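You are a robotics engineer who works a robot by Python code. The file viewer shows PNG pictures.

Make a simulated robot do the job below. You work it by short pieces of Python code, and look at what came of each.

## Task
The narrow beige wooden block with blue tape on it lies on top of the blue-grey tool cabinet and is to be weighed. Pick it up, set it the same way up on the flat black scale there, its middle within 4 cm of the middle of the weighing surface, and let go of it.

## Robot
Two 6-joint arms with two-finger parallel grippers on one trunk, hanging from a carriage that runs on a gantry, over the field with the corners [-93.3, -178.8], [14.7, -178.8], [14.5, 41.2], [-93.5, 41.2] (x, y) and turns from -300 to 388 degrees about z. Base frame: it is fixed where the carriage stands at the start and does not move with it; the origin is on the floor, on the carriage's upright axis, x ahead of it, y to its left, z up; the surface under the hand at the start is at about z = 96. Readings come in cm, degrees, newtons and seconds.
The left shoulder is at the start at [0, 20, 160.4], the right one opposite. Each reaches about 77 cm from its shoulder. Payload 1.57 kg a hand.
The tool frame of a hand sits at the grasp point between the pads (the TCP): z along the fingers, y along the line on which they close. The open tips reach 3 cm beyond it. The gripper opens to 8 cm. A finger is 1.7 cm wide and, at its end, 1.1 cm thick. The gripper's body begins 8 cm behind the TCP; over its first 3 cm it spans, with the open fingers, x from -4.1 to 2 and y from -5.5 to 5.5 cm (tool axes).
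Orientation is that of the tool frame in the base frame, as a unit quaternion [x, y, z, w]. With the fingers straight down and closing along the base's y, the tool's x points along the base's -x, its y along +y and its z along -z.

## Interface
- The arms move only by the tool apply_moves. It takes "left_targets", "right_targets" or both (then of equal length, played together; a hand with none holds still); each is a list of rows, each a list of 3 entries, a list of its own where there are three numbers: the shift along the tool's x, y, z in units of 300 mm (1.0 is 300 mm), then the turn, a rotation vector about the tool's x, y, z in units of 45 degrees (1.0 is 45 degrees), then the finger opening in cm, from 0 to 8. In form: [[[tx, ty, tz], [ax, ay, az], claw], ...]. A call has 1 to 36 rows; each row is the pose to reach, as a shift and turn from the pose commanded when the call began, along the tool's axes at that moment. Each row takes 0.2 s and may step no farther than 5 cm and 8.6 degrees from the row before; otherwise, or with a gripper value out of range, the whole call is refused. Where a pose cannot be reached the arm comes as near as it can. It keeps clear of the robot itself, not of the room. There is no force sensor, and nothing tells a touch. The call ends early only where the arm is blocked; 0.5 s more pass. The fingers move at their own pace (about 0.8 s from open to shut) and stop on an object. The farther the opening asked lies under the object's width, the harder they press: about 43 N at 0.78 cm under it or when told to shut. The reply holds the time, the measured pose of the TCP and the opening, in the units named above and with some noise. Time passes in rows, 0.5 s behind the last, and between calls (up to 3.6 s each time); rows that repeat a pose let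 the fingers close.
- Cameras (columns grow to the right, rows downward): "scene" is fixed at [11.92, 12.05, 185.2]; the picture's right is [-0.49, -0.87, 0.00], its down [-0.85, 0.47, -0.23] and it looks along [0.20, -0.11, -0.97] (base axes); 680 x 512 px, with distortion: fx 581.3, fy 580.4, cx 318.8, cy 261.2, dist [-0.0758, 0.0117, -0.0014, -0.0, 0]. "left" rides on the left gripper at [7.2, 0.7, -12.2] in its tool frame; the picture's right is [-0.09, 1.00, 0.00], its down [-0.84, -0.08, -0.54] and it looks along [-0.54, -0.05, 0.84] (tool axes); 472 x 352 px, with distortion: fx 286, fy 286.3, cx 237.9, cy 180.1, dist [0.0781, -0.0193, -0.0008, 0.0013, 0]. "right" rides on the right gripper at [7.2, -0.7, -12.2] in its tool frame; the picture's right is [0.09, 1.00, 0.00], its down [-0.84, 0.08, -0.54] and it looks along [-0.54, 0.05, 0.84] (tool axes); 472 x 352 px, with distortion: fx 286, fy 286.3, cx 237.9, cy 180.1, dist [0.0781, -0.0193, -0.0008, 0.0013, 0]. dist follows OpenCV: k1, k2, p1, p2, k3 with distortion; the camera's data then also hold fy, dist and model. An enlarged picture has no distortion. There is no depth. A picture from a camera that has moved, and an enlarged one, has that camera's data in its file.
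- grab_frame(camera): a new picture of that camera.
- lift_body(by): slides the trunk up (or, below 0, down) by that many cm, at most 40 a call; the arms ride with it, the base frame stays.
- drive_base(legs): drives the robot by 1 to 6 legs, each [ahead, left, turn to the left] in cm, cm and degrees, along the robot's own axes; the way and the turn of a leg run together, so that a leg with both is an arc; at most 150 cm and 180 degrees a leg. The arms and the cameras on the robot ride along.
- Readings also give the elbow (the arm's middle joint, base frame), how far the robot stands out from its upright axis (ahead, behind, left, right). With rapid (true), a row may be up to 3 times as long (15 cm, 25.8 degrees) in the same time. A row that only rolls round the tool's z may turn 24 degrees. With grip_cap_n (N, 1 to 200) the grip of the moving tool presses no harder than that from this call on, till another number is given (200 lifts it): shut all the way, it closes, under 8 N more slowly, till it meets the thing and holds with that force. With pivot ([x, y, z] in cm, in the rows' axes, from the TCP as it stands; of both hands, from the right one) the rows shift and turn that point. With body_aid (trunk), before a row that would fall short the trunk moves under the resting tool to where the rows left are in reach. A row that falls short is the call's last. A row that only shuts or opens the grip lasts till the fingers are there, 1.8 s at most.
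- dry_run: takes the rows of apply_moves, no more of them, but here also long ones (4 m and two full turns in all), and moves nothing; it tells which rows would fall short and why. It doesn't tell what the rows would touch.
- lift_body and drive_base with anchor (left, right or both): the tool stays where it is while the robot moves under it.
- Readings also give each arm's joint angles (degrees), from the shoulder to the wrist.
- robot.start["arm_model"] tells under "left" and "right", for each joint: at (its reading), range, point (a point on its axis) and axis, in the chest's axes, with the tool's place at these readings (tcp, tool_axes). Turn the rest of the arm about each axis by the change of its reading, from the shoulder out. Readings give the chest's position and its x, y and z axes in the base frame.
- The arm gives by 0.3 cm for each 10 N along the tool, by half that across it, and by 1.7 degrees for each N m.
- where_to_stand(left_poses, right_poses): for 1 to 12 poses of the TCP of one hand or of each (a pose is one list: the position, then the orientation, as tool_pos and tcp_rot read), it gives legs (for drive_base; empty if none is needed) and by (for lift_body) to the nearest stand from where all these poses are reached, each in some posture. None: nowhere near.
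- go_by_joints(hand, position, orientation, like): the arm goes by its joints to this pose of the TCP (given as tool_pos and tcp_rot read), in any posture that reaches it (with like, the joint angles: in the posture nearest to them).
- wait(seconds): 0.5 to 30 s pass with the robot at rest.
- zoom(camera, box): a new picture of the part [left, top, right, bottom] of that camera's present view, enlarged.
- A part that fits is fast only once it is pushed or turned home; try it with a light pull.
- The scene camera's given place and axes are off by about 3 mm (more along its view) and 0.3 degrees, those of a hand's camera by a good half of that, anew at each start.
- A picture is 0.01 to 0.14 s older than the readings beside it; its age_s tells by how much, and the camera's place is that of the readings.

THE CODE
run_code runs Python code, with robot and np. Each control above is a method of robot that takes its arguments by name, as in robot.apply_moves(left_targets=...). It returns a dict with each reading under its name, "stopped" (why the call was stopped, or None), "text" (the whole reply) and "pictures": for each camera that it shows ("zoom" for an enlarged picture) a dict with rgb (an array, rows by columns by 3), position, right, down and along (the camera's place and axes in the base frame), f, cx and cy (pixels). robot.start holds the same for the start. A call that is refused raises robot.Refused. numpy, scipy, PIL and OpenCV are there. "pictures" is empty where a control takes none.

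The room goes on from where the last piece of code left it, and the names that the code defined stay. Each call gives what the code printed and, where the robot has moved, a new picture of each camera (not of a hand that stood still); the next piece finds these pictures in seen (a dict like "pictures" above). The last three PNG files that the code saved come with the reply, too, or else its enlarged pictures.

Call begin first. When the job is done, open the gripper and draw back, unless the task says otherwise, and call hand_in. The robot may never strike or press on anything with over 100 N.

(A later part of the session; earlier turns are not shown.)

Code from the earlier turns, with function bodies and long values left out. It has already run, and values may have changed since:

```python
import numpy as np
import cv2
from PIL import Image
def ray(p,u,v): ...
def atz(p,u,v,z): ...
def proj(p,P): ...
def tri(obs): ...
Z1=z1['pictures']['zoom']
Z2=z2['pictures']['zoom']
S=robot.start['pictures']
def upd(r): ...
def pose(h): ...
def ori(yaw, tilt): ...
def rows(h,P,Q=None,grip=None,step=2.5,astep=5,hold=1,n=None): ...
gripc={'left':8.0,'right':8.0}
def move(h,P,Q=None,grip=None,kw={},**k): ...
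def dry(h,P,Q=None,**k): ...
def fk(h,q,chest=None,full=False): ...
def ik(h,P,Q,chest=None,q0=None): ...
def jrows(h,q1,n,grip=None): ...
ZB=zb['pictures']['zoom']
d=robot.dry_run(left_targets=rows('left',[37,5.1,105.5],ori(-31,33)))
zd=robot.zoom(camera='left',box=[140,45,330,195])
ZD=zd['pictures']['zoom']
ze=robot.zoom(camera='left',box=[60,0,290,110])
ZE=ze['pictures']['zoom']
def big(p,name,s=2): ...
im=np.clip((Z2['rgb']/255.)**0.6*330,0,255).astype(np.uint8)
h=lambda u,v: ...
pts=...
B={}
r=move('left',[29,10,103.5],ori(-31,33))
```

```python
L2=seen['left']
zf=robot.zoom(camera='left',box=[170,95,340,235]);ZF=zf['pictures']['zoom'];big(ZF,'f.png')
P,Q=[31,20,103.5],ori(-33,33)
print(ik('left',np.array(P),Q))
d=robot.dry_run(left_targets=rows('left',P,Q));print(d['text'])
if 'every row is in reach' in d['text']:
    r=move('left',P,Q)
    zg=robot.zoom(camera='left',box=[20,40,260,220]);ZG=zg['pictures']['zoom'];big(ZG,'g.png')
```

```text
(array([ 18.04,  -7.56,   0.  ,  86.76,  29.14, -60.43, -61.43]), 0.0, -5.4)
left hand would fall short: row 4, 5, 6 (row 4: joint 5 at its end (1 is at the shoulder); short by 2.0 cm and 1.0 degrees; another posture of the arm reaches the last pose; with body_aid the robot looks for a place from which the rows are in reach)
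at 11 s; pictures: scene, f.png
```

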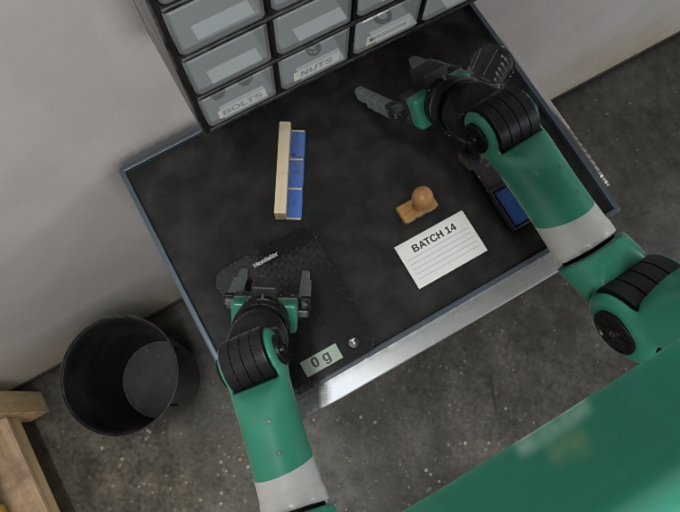

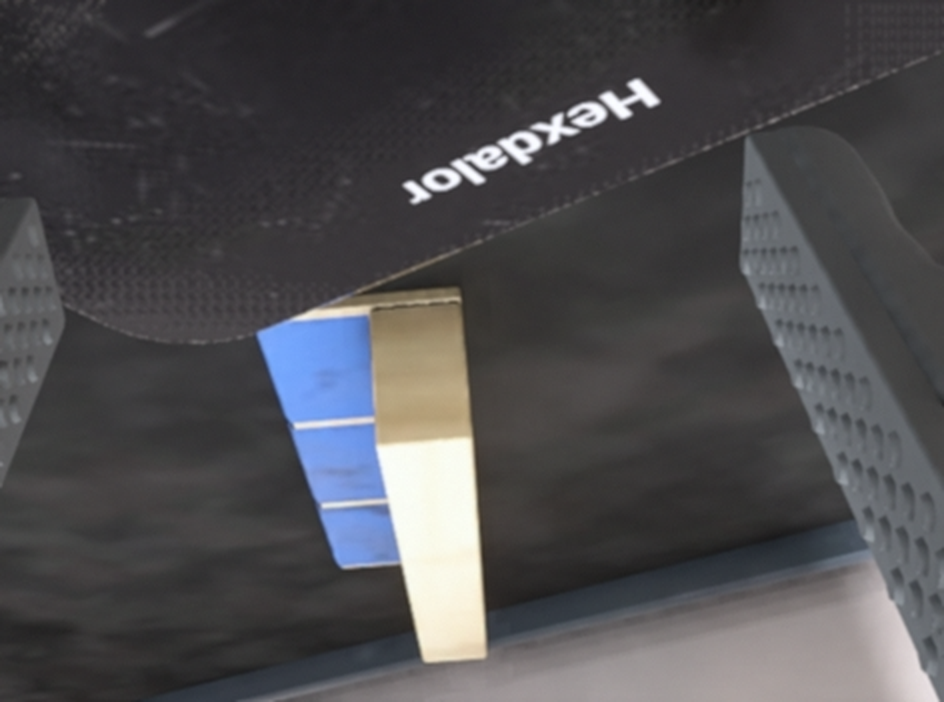

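```python
P,Q=[33,19,103],ori(-22,33)
print(ik('left',np.array(P),Q))
d=robot.dry_run(left_targets=rows('left',P,Q));print(d['text'])
if 'every row is in reach' in d['text']:
    r=move('left',P,Q)
    zg=robot.zoom(camera='left',box=[0,20,260,215]);ZG=zg['pictures']['zoom'];big(ZG,'g.png')
```

```text
(array([  9.62,  -6.94,   0.  ,  84.88,  21.55, -51.04, -41.25]), 0.0, 4.0)
every row is in reach
left stopped None [32.97, 19.15, 103.09] [0.182, 0.942, -0.054, 0.276] 8.0 [9.5, -6.9, 0.0, 85.7, 20.8, -52.0, -40.4] chest [-0.01, -0.04, 160.52]
at 12 s; pictures: scene, left, g.png
```

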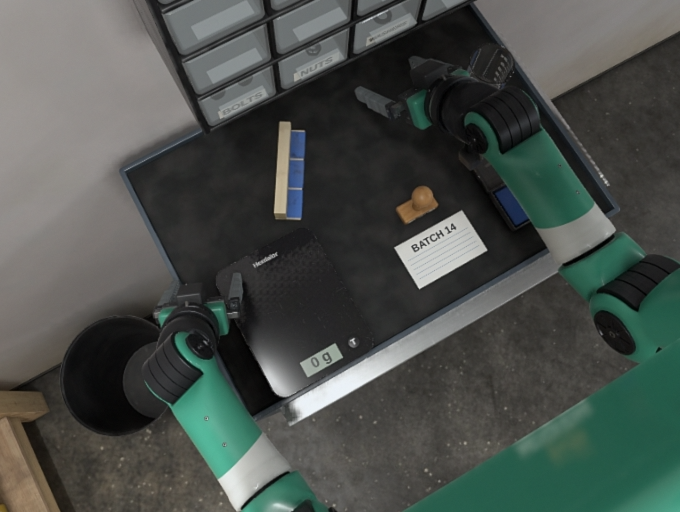

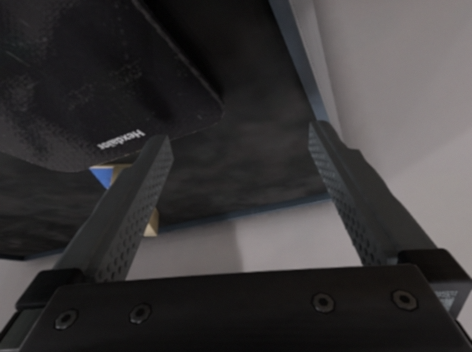

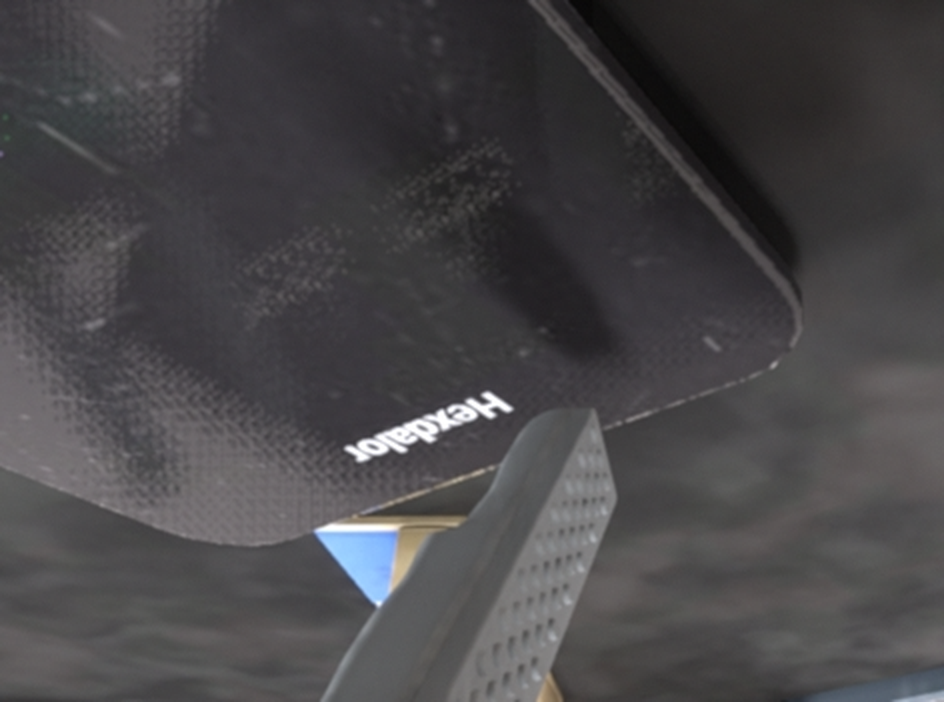

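```python
Hb=[(ZF,*h(641,79)),(ZG,*h(494,391)),(Z2,*h(478,296))]
Ht=[(ZF,*h(661,102)),(ZG,*h(514,409)),(Z2,*h(466,275))]
O=[(ZF,*h(440,180)),(ZG,*h(374,446)),(Z2,*h(574,231))]
for o in (Hb,Ht,O):
    print(tri(o[:2])[0],tri([o[0],o[2]])[0],tri(o[1:])[0],tri(o))
for n,a,b,c in (('nearL top',(273,441),(540,233),(471,436)),('nearR top',(323,442),(415,247),(378,445)),('farL top',(296,51),(561,659),(486,658)),('farR top',(341,52),(486,664),(423,661)),('base nearL bottom',(279,468),(525,65),(459,287))):
    print(n,tri([(ZD,*h(*b)),(ZF,*h(*c))])[0],tri([(Z1,*a),(ZF,*h(*c))])[0],tri([(Z1,*a),(ZD,*h(*b)),(ZF,*h(*c))]))
```

```text
[33.91 11.25 97.48] [34.08 11.14 97.24] [34.03 11.11 97.43] (array([34.04, 11.14, 97.36]), [np.float64(0.08966692908431487), np.float64(0.0688178462323419), np.float64(0.04205371880233164)])
[34.42 11.29 97.59] [34.84 11.12 97.18] [34.72 11.09 97.47] (array([34.73, 11.11, 97.37]), [np.float64(0.11524972310294852), np.float64(0.10686687364661208), np.float64(0.056164730282046306)])
[34.13  7.78 97.49] [34.46  7.57 97.15] [34.37  7.57 97.39] (array([34.38,  7.58, 97.3 ]), [np.float64(0.09670452162051155), np.float64(0.08897680744477131), np.float64(0.04163039446746878)])
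nearL top [39.82  4.56 98.79] [40.05  4.41 98.67] (array([40.05,  4.43, 98.63]), [np.float64(0.019164025146903452), np.float64(0.05321575771988301), np.float64(0.038530131551350974)])
nearR top [38.96  3.01 98.79] [39.14  2.85 98.68] (array([39.14,  2.86, 98.65]), [np.float64(0.03646621900623445), np.float64(0.04457050124621534), np.float64(0.03930491865296672)])
farL top [52.86 -3.33 99.  ] [53.36 -3.67 98.84] (array([53.39, -3.66, 98.8 ]), [np.float64(0.02601133172038742), np.float64(0.061974234177070445), np.float64(0.044441909264519124)])
farR top [52.12 -5.01 98.9 ] [52.48 -5.21 98.79] (array([52.48, -5.22, 98.76]), [np.float64(0.05975617897133117), np.float64(0.042965854681564976), np.float64(0.04171593522708741)])
base nearL bottom [39.84  4.55 95.56] [40.03  4.43 95.44] (array([40.03,  4.44, 95.41]), [np.float64(0.021321369539884852), np.float64(0.04838766974995351), np.float64(0.03246806227833884)])
at 12 s; pictures: none, as the robot has not moved
```

```python
YAW=-31.2;TILT=30
dirv=np.array([np.cos(np.radians(YAW)),np.sin(np.radians(YAW)),0]);nv=np.array([-dirv[1],dirv[0],0])
G=np.array([46.15,-0.33,99.6])-1.0*dirv
Q=ori(YAW,TILT);tz=Q.apply([0,0,1])
pre=G-5.5*tz
print(G,pre)
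for cz in (160.5,156.5,155.5,154.5):
    print(cz,ik('left',pre,Q,[0,0,cz]),ik('left',G,Q,[0,0,cz]))
for cz in (160.5,162.5):
    print(cz,ik('left',np.array([26,10,104.5]),Q,[0,0,cz]),ik('left',np.array([26,10,101.5]),Q,[0,0,cz]))
r=move('left',[36,12,104.4],ori(-27,32),hold=0)
r=move('left',pre,Q)
r=upd(robot.lift_body(by=-5.5,anchor='left'));print(r['text'])
```

```text
[45.29  0.19 99.6 ] [ 42.94   1.61 104.36]
160.5 (array([-20.59,  20.69,   0.  ,  53.83,   7.45, -45.19, -14.48]), 0.0, 9.8) (array([-21.64,  35.95,   0.  ,  14.41,  12.7 , -19.85, -20.16]), 2.13, 12.4)
156.5 (array([-20.59,  17.57,   0.  ,  68.89,   6.3 , -57.05, -12.64]), 0.0, -2.0) (array([-21.35,  31.38,   0.  ,  32.65,   8.64, -34.71, -15.67]), 0.0, 20.3)
155.5 (array([-20.59,  17.16,   0.  ,  71.96,   6.12, -59.7 , -12.31]), 0.0, -4.7) (array([-21.35,  28.77,   0.  ,  40.42,   7.68, -39.82, -14.46]), 0.0, 15.2)
154.5 (array([-20.59,  16.87,   0.  ,  74.84,   5.97, -62.27, -11.99]), 0.0, -7.3) (array([-21.35,  27.02,   0.  ,  46.3 ,   7.08, -43.9 , -13.67]), 0.0, 11.1)
160.5 (array([-14.16, -17.5 ,   0.  ,  99.39,  10.51, -53.46, -21.16]), 0.0, 1.5) (array([-14.16, -15.56,   0.  ,  90.23,  11.68, -46.37, -22.98]), 0.0, 8.6)
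162.5 (array([-14.16, -16.29,   0.  ,  93.39,  11.24, -48.76, -22.32]), 0.0, 6.2) (array([-14.16, -13.84,   0.  ,  83.49,  12.78, -41.47, -24.51]), 0.0, 13.5)
left stopped None [36.01, 11.9, 104.42] [0.226, 0.934, -0.063, 0.27] 8.0 [-6.1, -1.4, 0.0, 83.4, 13.5, -52.2, -26.5] chest [-0.01, -0.04, 160.52]
left stopped None [42.77, 1.56, 104.26] [0.257, 0.931, -0.068, 0.251] 8.0 [-20.8, 20.5, 0.0, 54.0, 7.0, -44.9, -13.7] chest [-0.01, -0.04, 160.52]
time: 16.3
left_tool_pos: [42.75, 1.59, 104.28]
left_tcp_rot: [0.257, 0.931, -0.068, 0.251]
left_opening: 8.0
left_joint angles: [-20.8, 17.9, 0.0, 65.6, 6.1, -53.9, -12.4]
left_elbow: [11.53, 15.73, 129.56]
left hand out of reach, approached as far as the arm can: row 1
right_tool_pos: [43.34, -17.77, 110.5]
right_tcp_rot: [-0.024, 0.917, 0.009, 0.398]
right_opening: 8.0
right_joint angles: [-3.1, 0.0, 0.0, 95.3, -0.2, -48.5, 0.0]
right_elbow: [3.2, -19.71, 127.27]
trunk travel left (down, up): [-57.3, 6.3]
robot x, y, heading: [0.2, 0.42, -0.1]
stands out: [47.3, 9.4, 28.1, 26.6]
chest position: [0.01, -0.03, 157.45]
chest axes: [[1.0, 0.0, 0.0], [0.0, 1.0, 0.0], [0.0, 0.0, 1.0]]
at 16 s; pictures: scene, right, left
```

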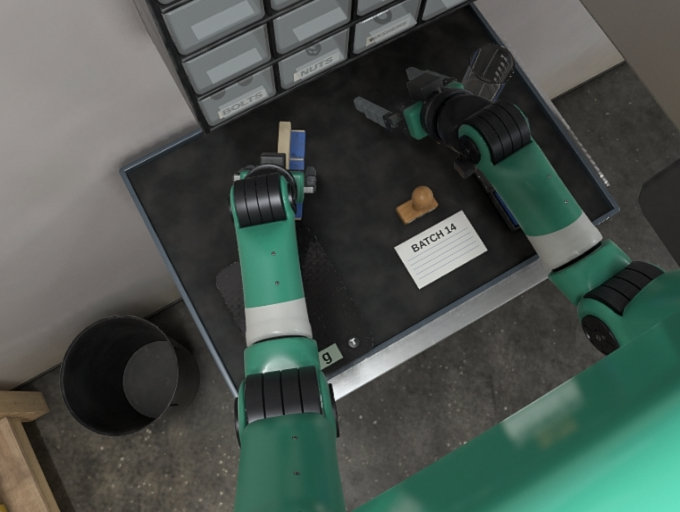

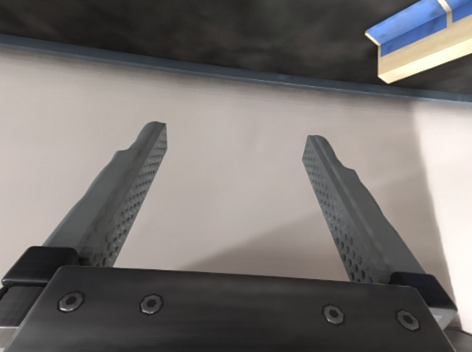

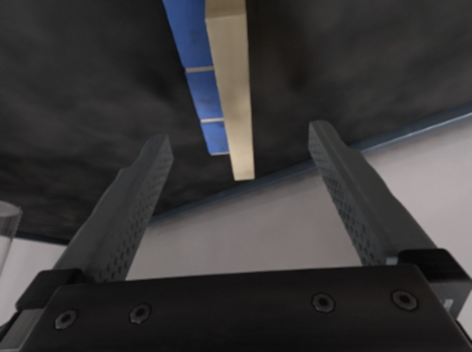

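```python
r=move('left',G-2.5*tz,Q,grip=5.0,step=1.0,hold=2)
r=upd(robot.lift_body(by=-1.8,anchor='left'));print(r['left_tool_pos'],r['left_tcp_rot'],r['left_joint angles'],r['chest position'],r['stopped'])
L=robot.grab_frame(camera='left')['pictures']['left']
im=cv2.resize(L['rgb'],None,fx=2,fy=2,interpolation=cv2.INTER_CUBIC)
for P in ([39.9,4.5,98.8],[39.03,2.95,98.8],[53.2,-3.55,98.85],[52.3,-5.1,98.85],[46.15,-.33,98.8]):
    u,v=proj(L,P)[0];cv2.circle(im,(int(u*2+.5),int(v*2+.5)),3,(255,0,0),-1)
Image.fromarray(im).save('a.png')
```

```text
left stopped None [44.32, 0.82, 101.7] [0.261, 0.931, -0.068, 0.246] 5.02 [-21.0, 25.2, 0.0, 47.4, 7.3, -43.6, -14.4] chest [0.01, -0.03, 157.47]
[44.3, 0.82, 101.71] [0.261, 0.931, -0.068, 0.246] [-21.0, 22.8, 0.0, 56.4, 6.5, -50.3, -13.2] [-0.08, 0.03, 155.58] None
at 19 s; pictures: scene, right, left, a.png
```

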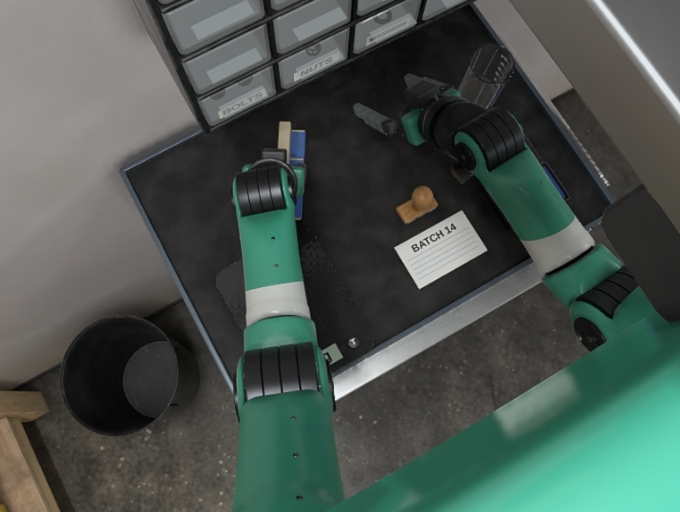

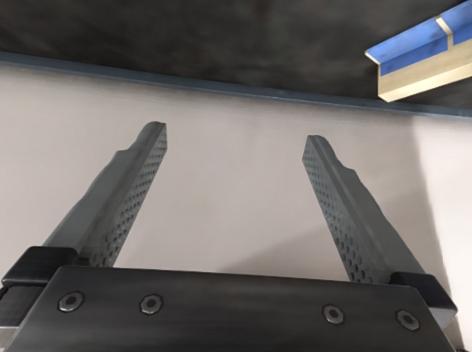

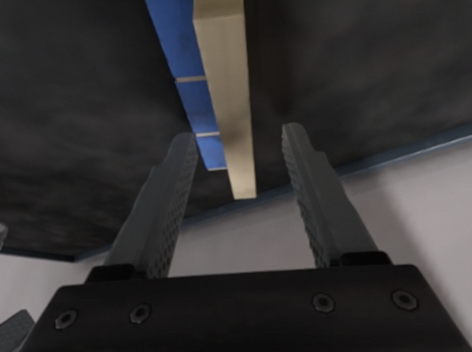

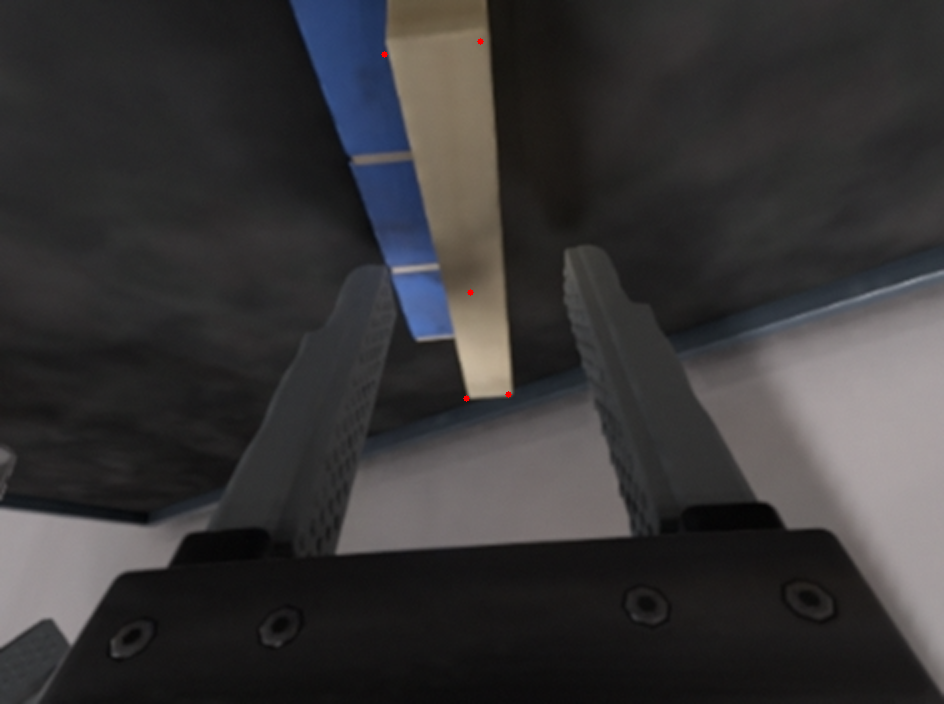

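```python
G2=G-0.15*nv
r=move('left',G2,Q,step=0.7,hold=2)
print(G2)
zz=robot.zoom(camera='left',box=[140,40,340,200]);big(zz['pictures']['zoom'],'a.png')
```

```text
left stopped None [45.28, 0.06, 99.61] [0.26, 0.93, -0.074, 0.25] 5.02 [-21.4, 29.0, 0.0, 39.8, 8.5, -39.3, -15.0] chest [-0.07, 0.03, 155.59]
[45.22  0.06 99.6 ]
at 20 s; pictures: scene, left, a.png
```

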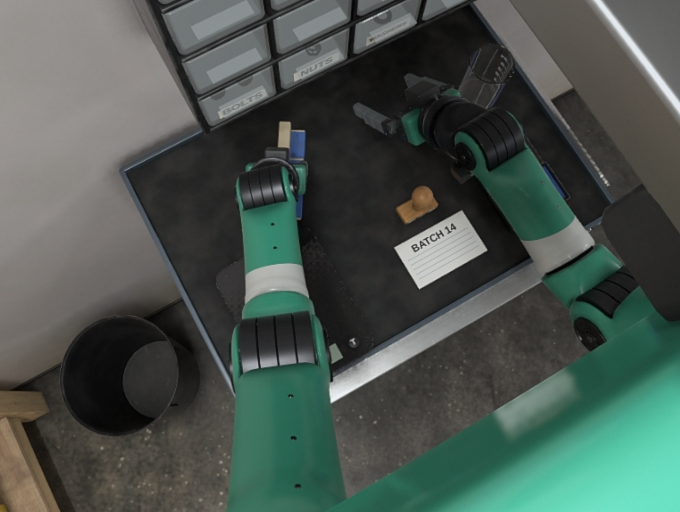

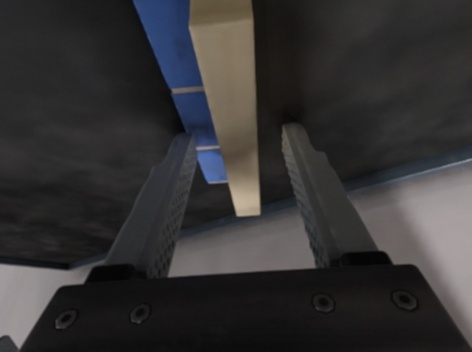

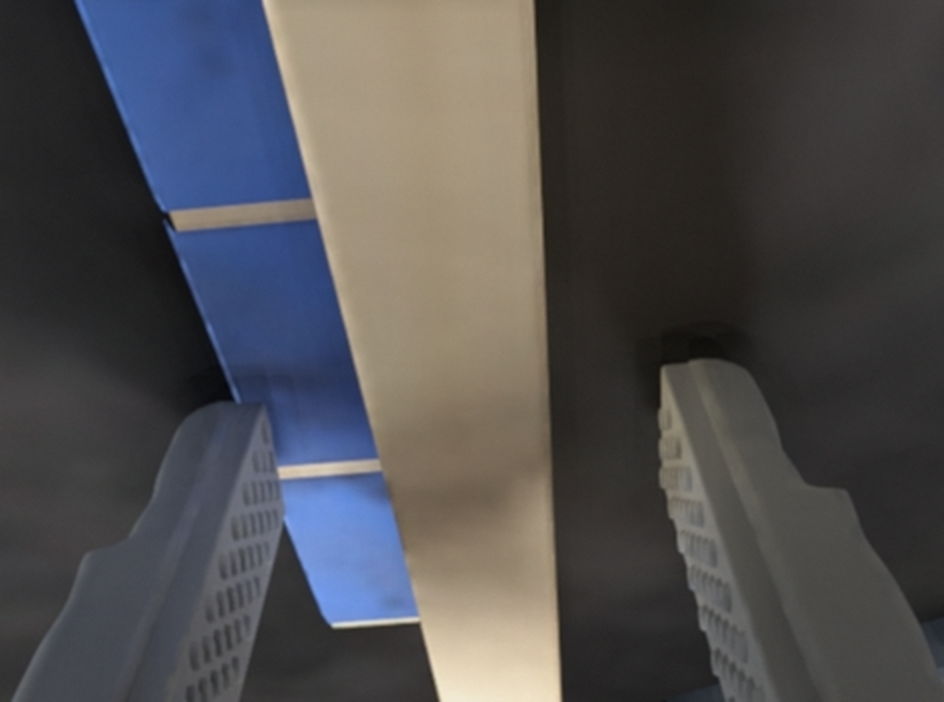

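```python
Lpre=seen['left']
r=upd(robot.apply_moves(left_targets=[[[0,0,0],[0,0,0],0.0]]*4,grip_cap_n=25));gripc['left']=0.0
print(r['text'])
zz=robot.zoom(camera='left',box=[110,0,370,230]);ZH0=zz['pictures']['zoom'];big(ZH0,'a.png')
```

```text
time: 22.1
left_tool_pos: [45.18, -0.06, 99.57]
left_tcp_rot: [0.26, 0.93, -0.074, 0.25]
left_opening: 1.73
left_joint angles: [-21.4, 28.6, 0.0, 40.4, 8.4, -39.6, -14.9]
left_elbow: [16.02, 13.59, 130.7]
right_tool_pos: [43.32, -17.82, 108.83]
right_tcp_rot: [-0.024, 0.917, 0.009, 0.398]
right_opening: 8.0
right_joint angles: [-3.1, 0.0, 0.0, 95.5, -0.2, -48.7, 0.0]
right_elbow: [3.23, -20.01, 125.23]
left joints allow a turn about the tool's z of: [150.0, -180.0]
trunk travel left (down, up): [-55.5, 8.1]
robot x, y, heading: [0.2, 0.42, -0.1]
stands out: [48.0, 9.4, 28.1, 26.6]
chest position: [-0.07, 0.03, 155.59]
chest axes: [[1.0, 0.0, 0.0], [0.0, 1.0, 0.0], [0.0, 0.0, 1.0]]
at 22 s; pictures: scene, left, a.png
```

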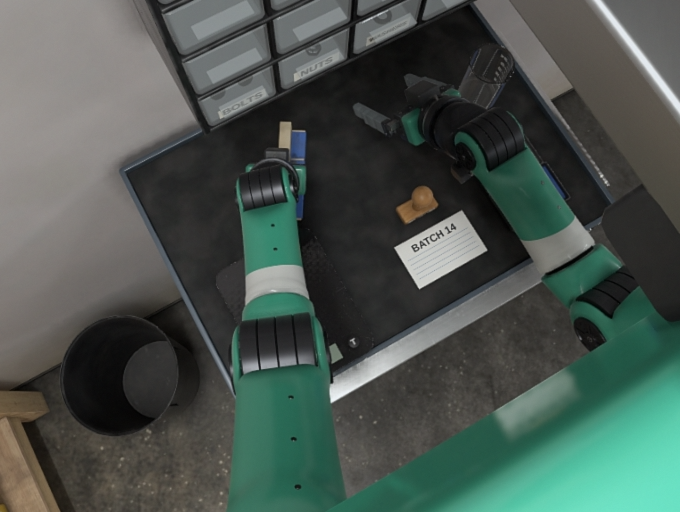

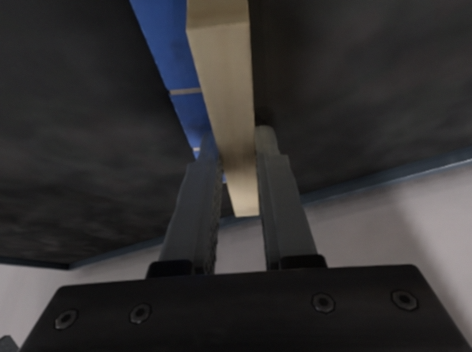

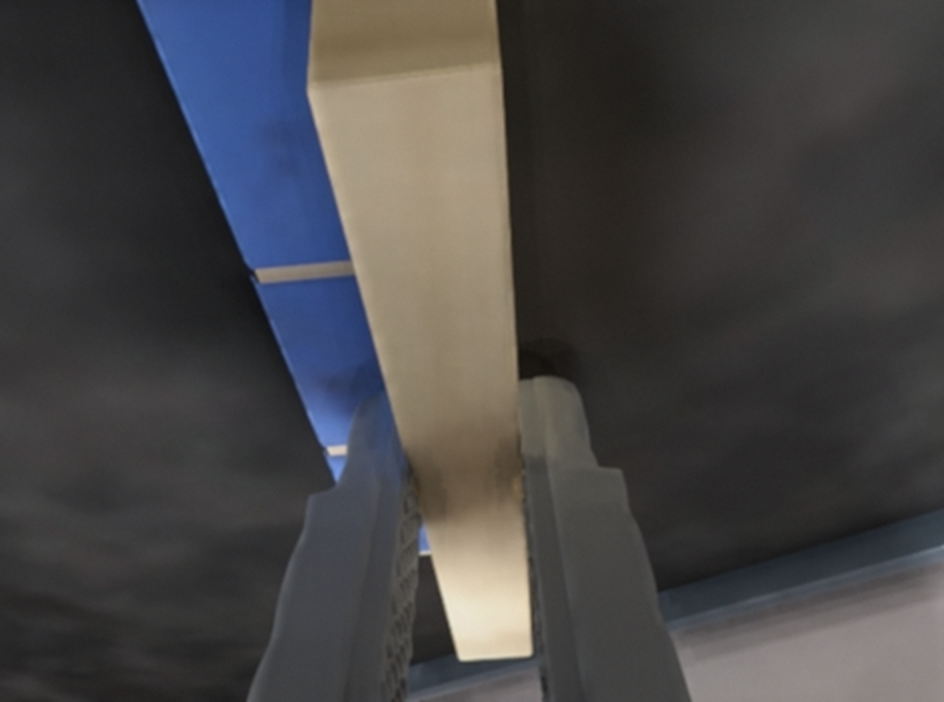

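```python
Pg,Qg=pose('left')
r=upd(robot.lift_body(by=5.5));print(r['left_tool_pos'],r['left_tcp_rot'],r['left_opening'],r['chest position'],r['stopped'])
zz=robot.zoom(camera='left',box=[110,0,370,230]);big(zz['pictures']['zoom'],'a.png')
```

```text
[45.33, 0.09, 105.19] [0.26, 0.93, -0.074, 0.25] 1.73 [0.02, -0.12, 161.02] None
at 23 s; pictures: scene, right, left, a.png
```

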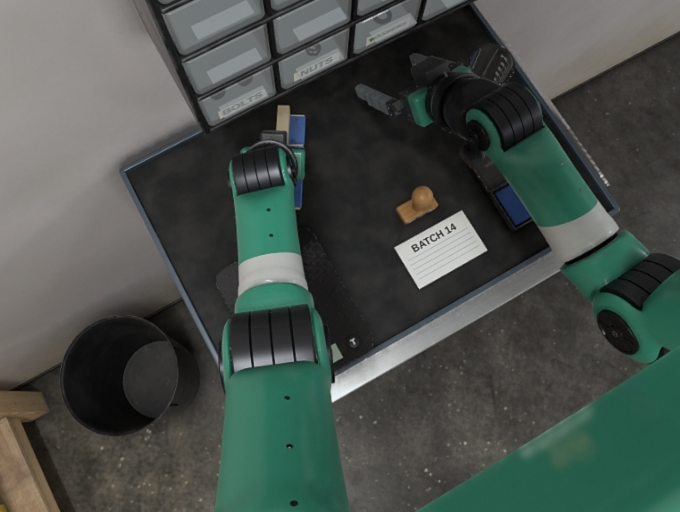

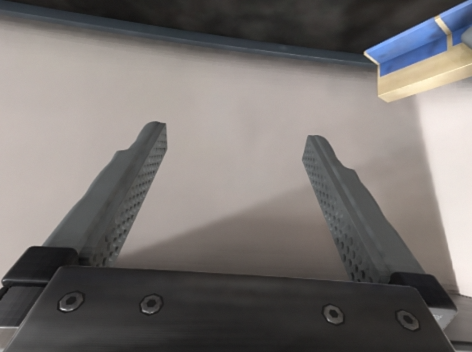

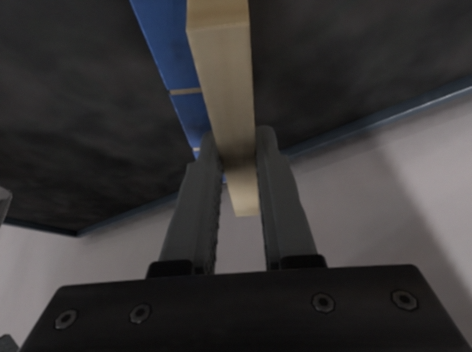

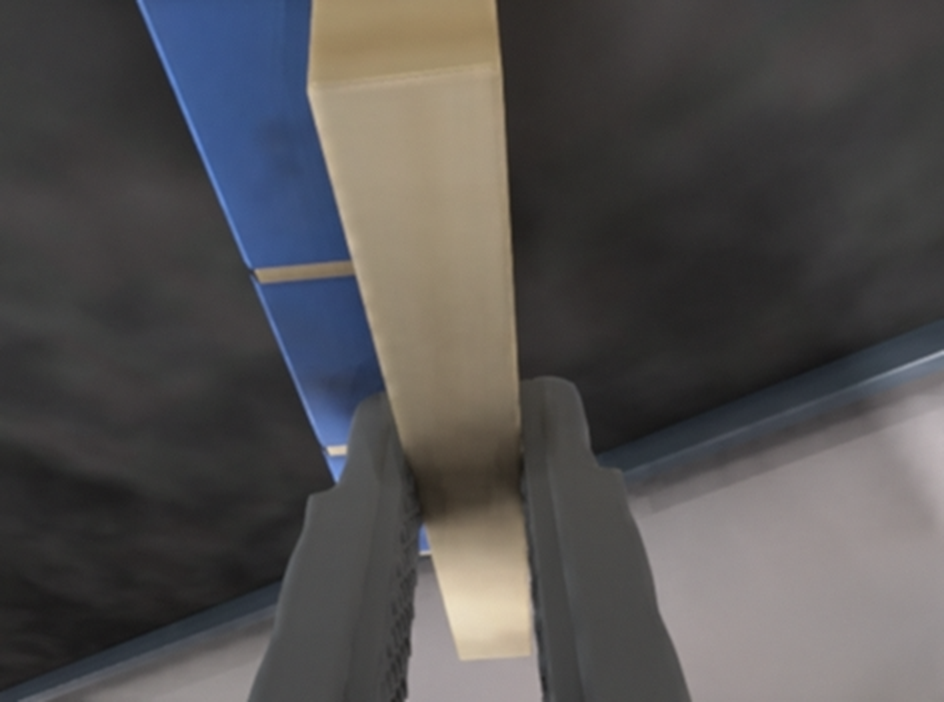

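```python
T=np.array([26.0,8.95,0])-1.0*dirv+1.1*nv
for t in np.linspace(0,1,5):
    p=pose('left')[0]*(1-t)+t*(T+[0,0,103.8]);print(p,ik('left',p,Qg))
rr=rows('left',T+[0,0,103.8],Qg,step=1.5,hold=2)
d=robot.dry_run(left_targets=rr);print(d['text'])
if 'every row is in reach' in d['text']:
    r=move('left',T+[0,0,103.8],Qg,step=1.5,hold=2)
    zz=robot.zoom(camera='scene',box=[195,210,395,410])
```

```text
[ 45.33   0.09 105.19] (array([-21.03,  28.59,   0.  ,  40.83,   8.66, -39.99, -15.39]), 0.0, 15.0)
[ 40.43   2.67 104.84] (array([-19.9 ,  13.75,   0.  ,  64.37,   8.14, -48.76, -15.11]), 0.0, 6.2)
[ 35.52   5.25 104.5 ] (array([-18.31,   2.35,   0.  ,  78.7 ,   8.78, -51.89, -16.56]), 0.0, 3.1)
[ 30.62   7.83 104.15] (array([-15.92,  -7.92,   0.  ,  88.94,  10.22, -52.24, -19.51]), 0.0, 2.8)
[ 25.71  10.41 103.8 ] (array([-11.97, -17.55,   0.  ,  96.23,  12.94, -50.74, -24.99]), 0.0, 4.3)
every row is in reach
left stopped None [25.57, 10.51, 103.88] [0.26, 0.93, -0.074, 0.25] 1.73 [-12.5, -17.6, 0.0, 96.5, 12.5, -50.8, -24.3] chest [0.02, -0.12, 161.02]
at 27 s; pictures: scene, left, 051_zoom.png
```

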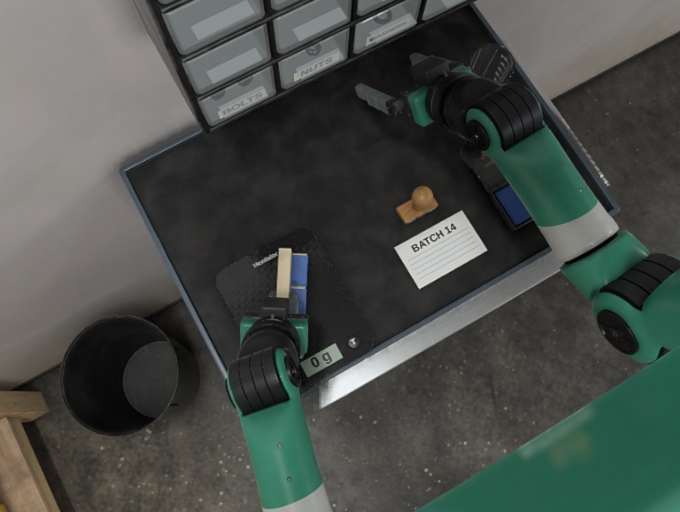

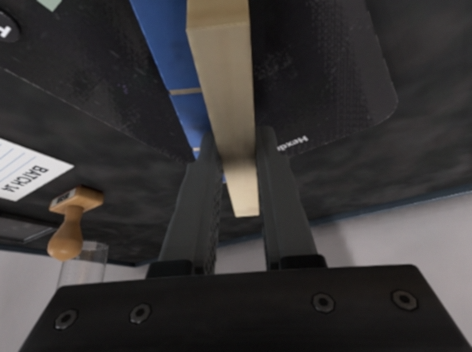

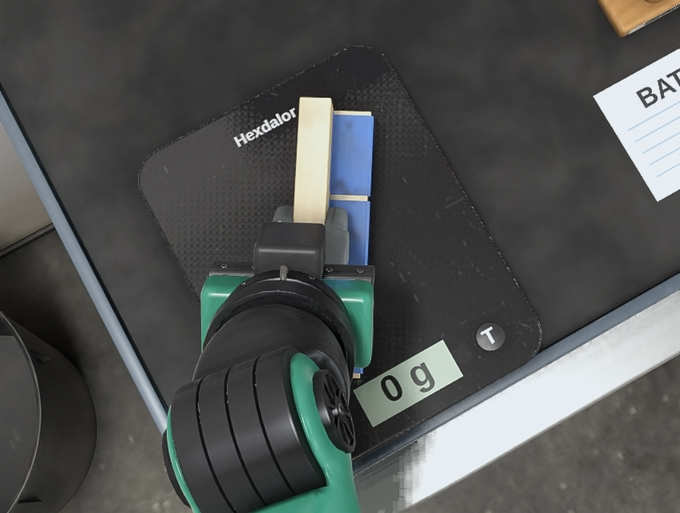

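```python
T2=T+[0.3,0,0]
r=move('left',T2+[0,0,102.0],Qg,step=0.6,hold=2)
def disp():
    return robot.zoom(camera='scene',box=[285,330,365,390])['pictures']['zoom']['rgb'][::2,::2]
ims=[disp()]
def down(dz,n=1,hold=1):
    q=pose('left')[1];d=q.inv().apply([0,0,-dz])
    rr=[[list(d*i/n/30),[0,0,0],gripc['left']] for i in range(1,n+1)];rr+=[rr[-1]]*hold
    r=upd(robot.apply_moves(left_targets=rr));print(r['left_tool_pos'],r['left_tcp_rot'],r['left_opening'],r['stopped'])
down(0.25);ims.append(disp())
Image.fromarray(np.hstack(ims)).save('a.png')
```

```text
left stopped None [26.12, 10.38, 101.94] [0.26, 0.93, -0.074, 0.25] 1.73 [-12.4, -15.6, 0.0, 90.0, 13.5, -46.5, -25.8] chest [0.02, -0.12, 161.02]
[26.12, 10.31, 101.65] [0.26, 0.93, -0.074, 0.25] 1.73 None
at 29 s; pictures: scene, left, a.png
```

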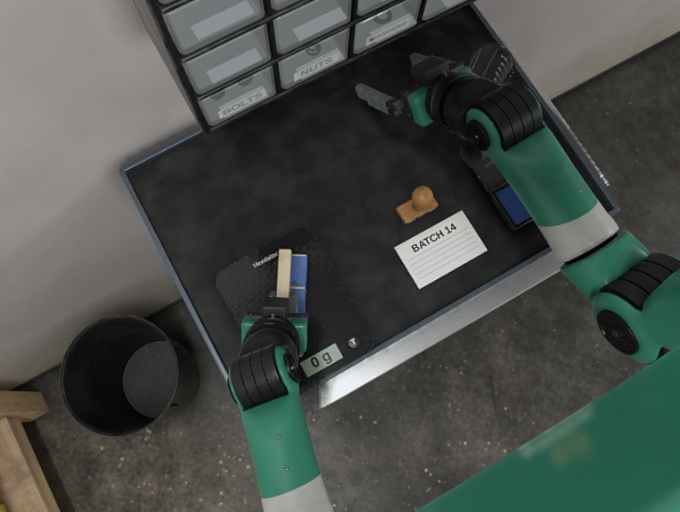

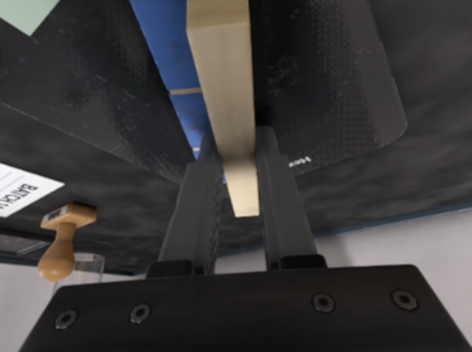

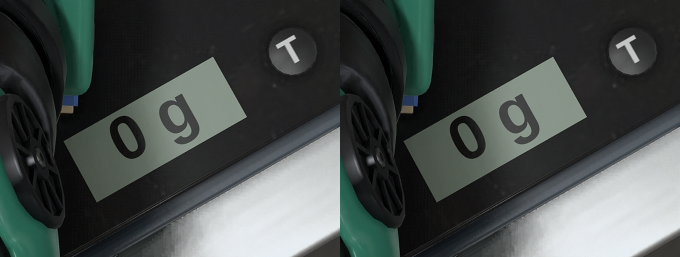

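```python
down(0.15);robot.wait(seconds=0.5);Image.fromarray(disp()).save('a.png')
```

```text
[25.92, 10.34, 101.53] [0.26, 0.93, -0.073, 0.249] 1.73 None
at 30 s; pictures: scene, a.png
```

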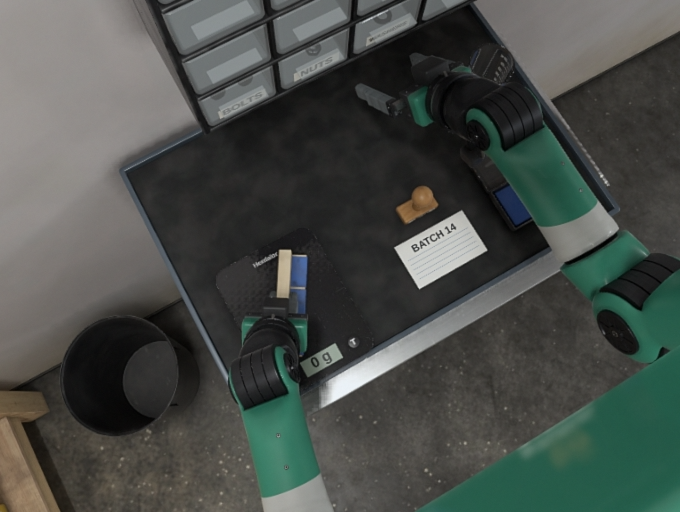

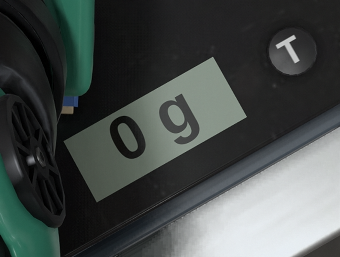

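```python
down(0.15);robot.wait(seconds=0.5);Image.fromarray(disp()).save('a.png')
zz=robot.zoom(camera='left',box=[110,0,370,230]);big(zz['pictures']['zoom'],'b.png')
```

```text
[25.93, 10.34, 101.51] [0.26, 0.93, -0.074, 0.25] 1.73 None
at 31 s; pictures: scene, a.png, b.png
```

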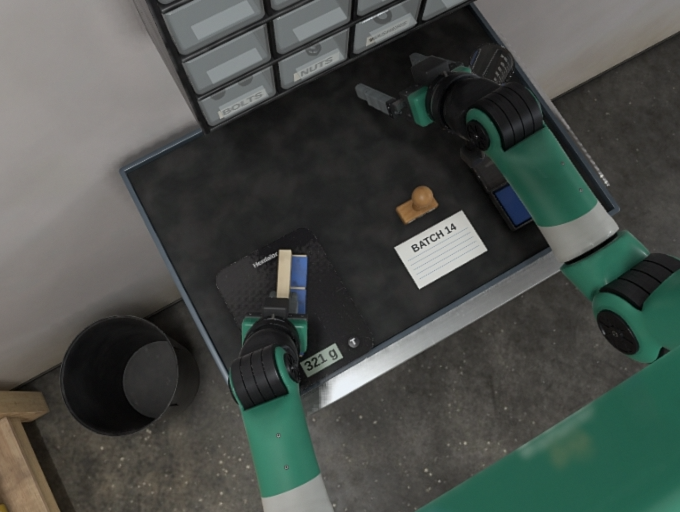

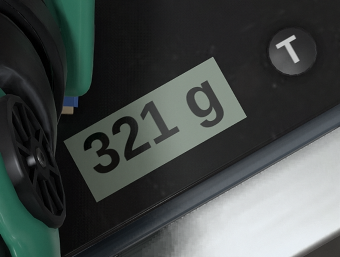

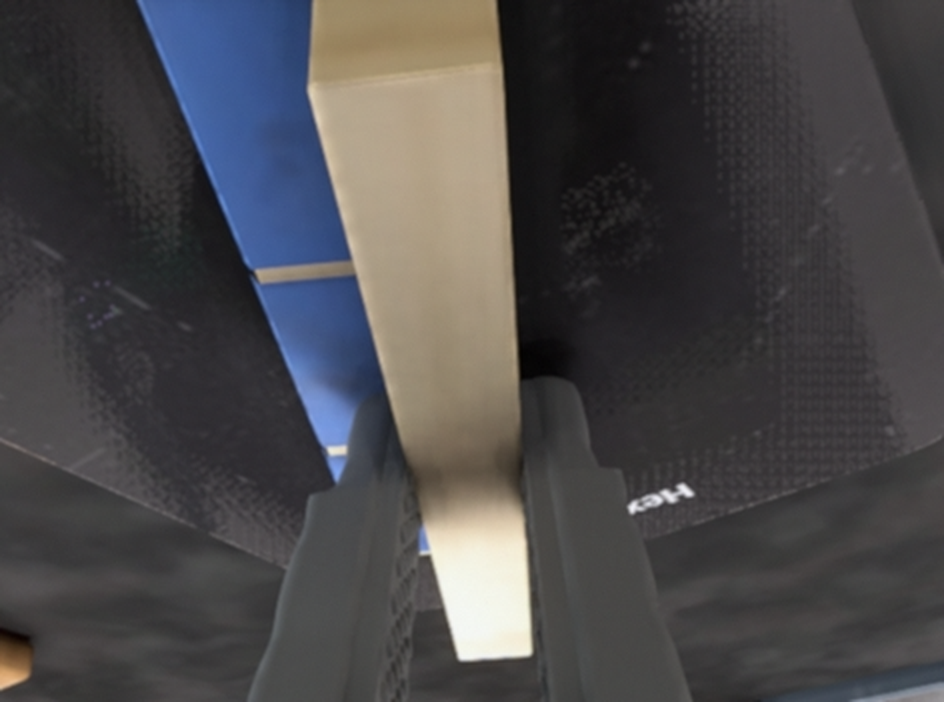

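```python
r=upd(robot.apply_moves(left_targets=[[[0,0,0],[0,0,0],g] for g in (2.2,2.8,3.6,4.5,5.0,5.0)]));gripc['left']=5.0
print(r['left_tool_pos'],r['left_opening'])
p,q=pose('left')
P1=p+[0,0,5.0];Q1=ori(YAW,36)
print(ik('left',P1,Q1))
d=robot.dry_run(left_targets=rows('left',P1,Q1,step=1.0));print(d['text'])
if r['left_opening']>4.5 and 'every row is in reach' in d['text']:
    r=move('left',P1,Q1,step=1.0)
```

```text
[26.03, 10.33, 101.27] 4.99
(array([-10.26, -21.01,   0.  , 101.77,  16.48, -47.8 , -28.44]), 0.0, 7.2)
every row is in reach
left stopped None [26.03, 10.37, 106.22] [0.257, 0.916, -0.084, 0.297] 4.99 [-10.6, -20.9, 0.0, 101.9, 16.3, -48.1, -28.1] chest [0.02, -0.12, 161.02]
at 35 s; pictures: scene, left
```

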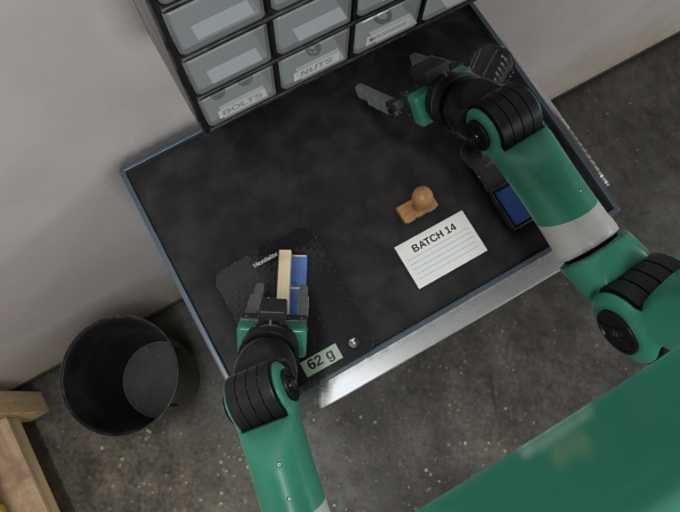

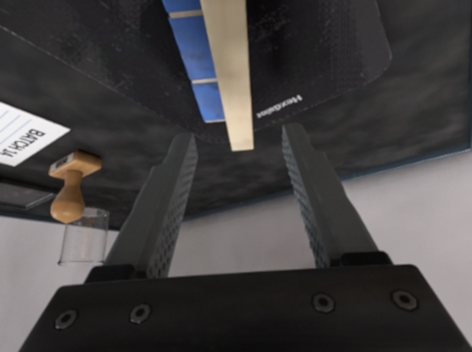

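```python
P1=np.array([26.5,10.4,110.0]);Q1=ori(-25,45)
P2=np.array([29,25,114.0]);Q2=ori(8,52)
print(ik('left',P1,Q1),ik('left',P2,Q2))
r=move('left',P1,Q1,hold=0)
d=robot.dry_run(left_targets=rows('left',P2,Q2));print(d['text'])
if 'every row is in reach' in d['text']:
    r=move('left',P2,Q2,grip=8.0)
robot.wait(seconds=2)
ZE2=robot.zoom(camera='scene',box=[195,210,395,410])['pictures']['zoom'];big(ZE2,'a.png')
a=S['scene']['rgb'];b=robot.grab_frame(camera='scene')['pictures']['scene']['rgb']
Image.fromarray(np.hstack([a,b])).save('b.png')
```

```text
(array([-12.69, -26.42,   0.  , 108.63,  13.95, -38.71, -19.74]), 0.0, 16.3) (array([ 13.26, -28.47,   0.  , 114.53,   7.35, -34.4 ,  -9.32]), 0.0, 20.6)
left stopped None [26.51, 10.4, 110.08] [0.2, 0.901, -0.081, 0.376] 4.99 [-13.7, -26.4, 0.0, 108.9, 12.5, -38.5, -17.9] chest [0.02, -0.12, 161.02]
every row is in reach
left stopped None [29.11, 24.92, 114.15] [-0.062, 0.898, 0.031, 0.435] 7.96 [12.1, -28.3, 0.0, 115.0, 5.6, -35.3, -7.2] chest [0.02, -0.12, 161.02]
at 40 s; pictures: scene, left, a.png, b.png
```

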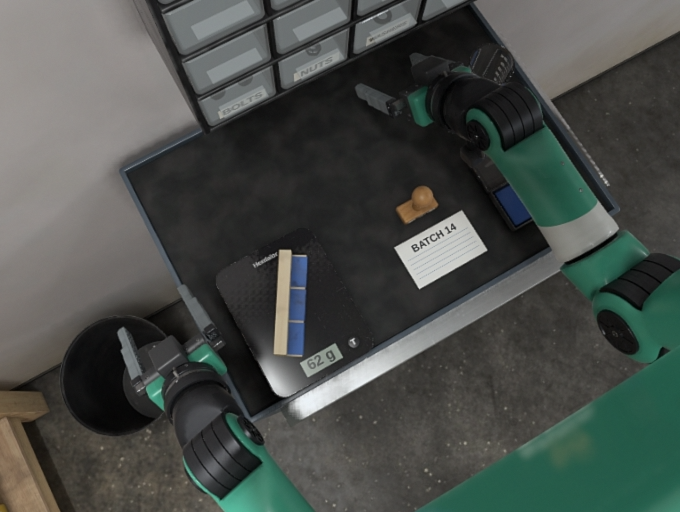

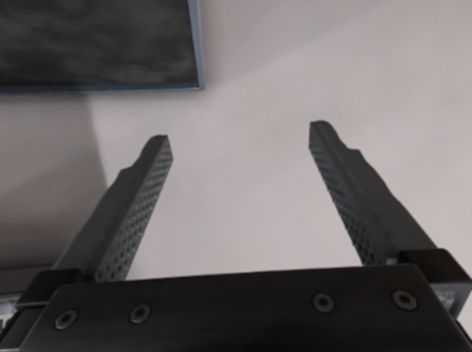

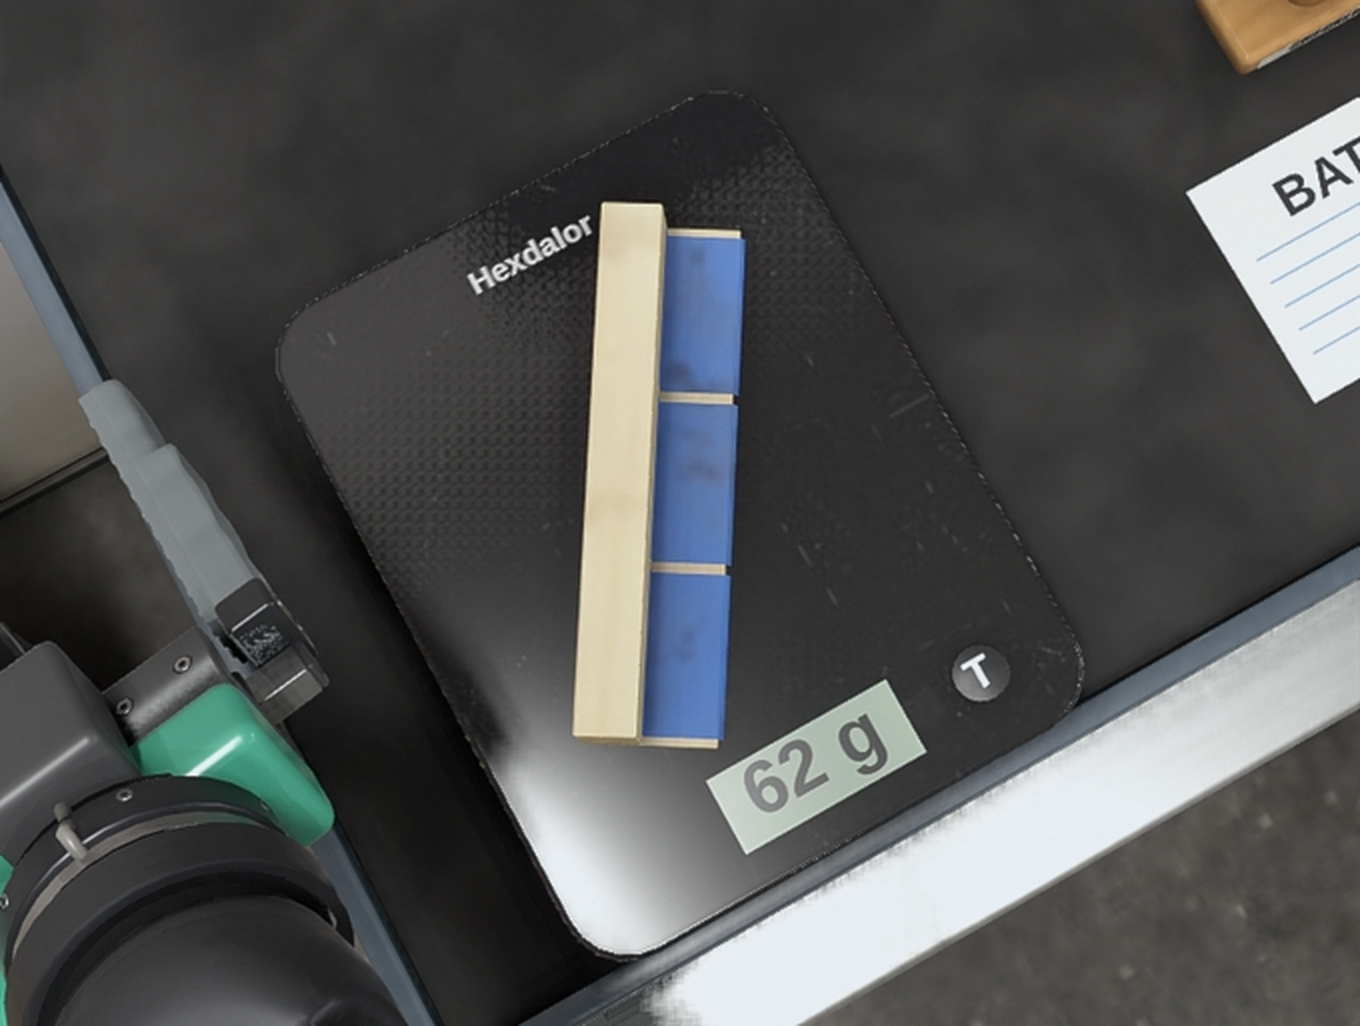

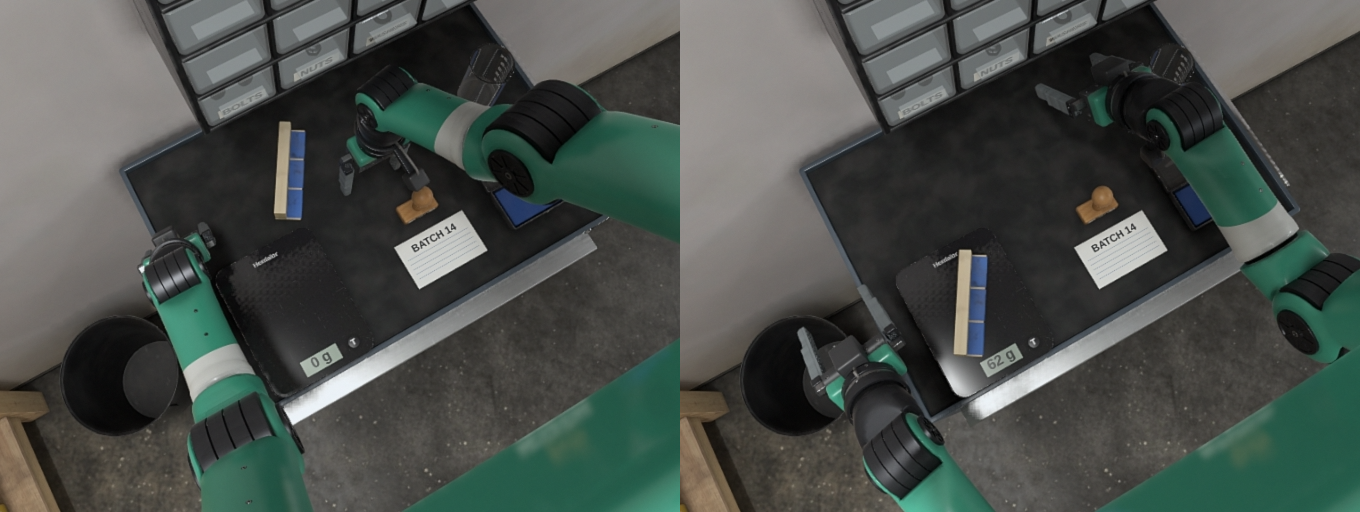

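```python
bc=(atz(ZE2,*h(740,230),97.8)+atz(ZE2,*h(577,745),97.4))/2
scn=np.mean([atz(ZE2,u,v,97.4) for u,v in ((130,160),(372,35),(550,350),(298,487))],0)
print(bc,scn,np.linalg.norm((bc-scn)[:2]))
```

```text
[26.24  8.99 97.6 ] [25.43  8.98 97.4 ] 0.8102214206895954
at 40 s; pictures: none, as the robot has not moved
```

Request:
hand_in()

```text
Handed in.
```

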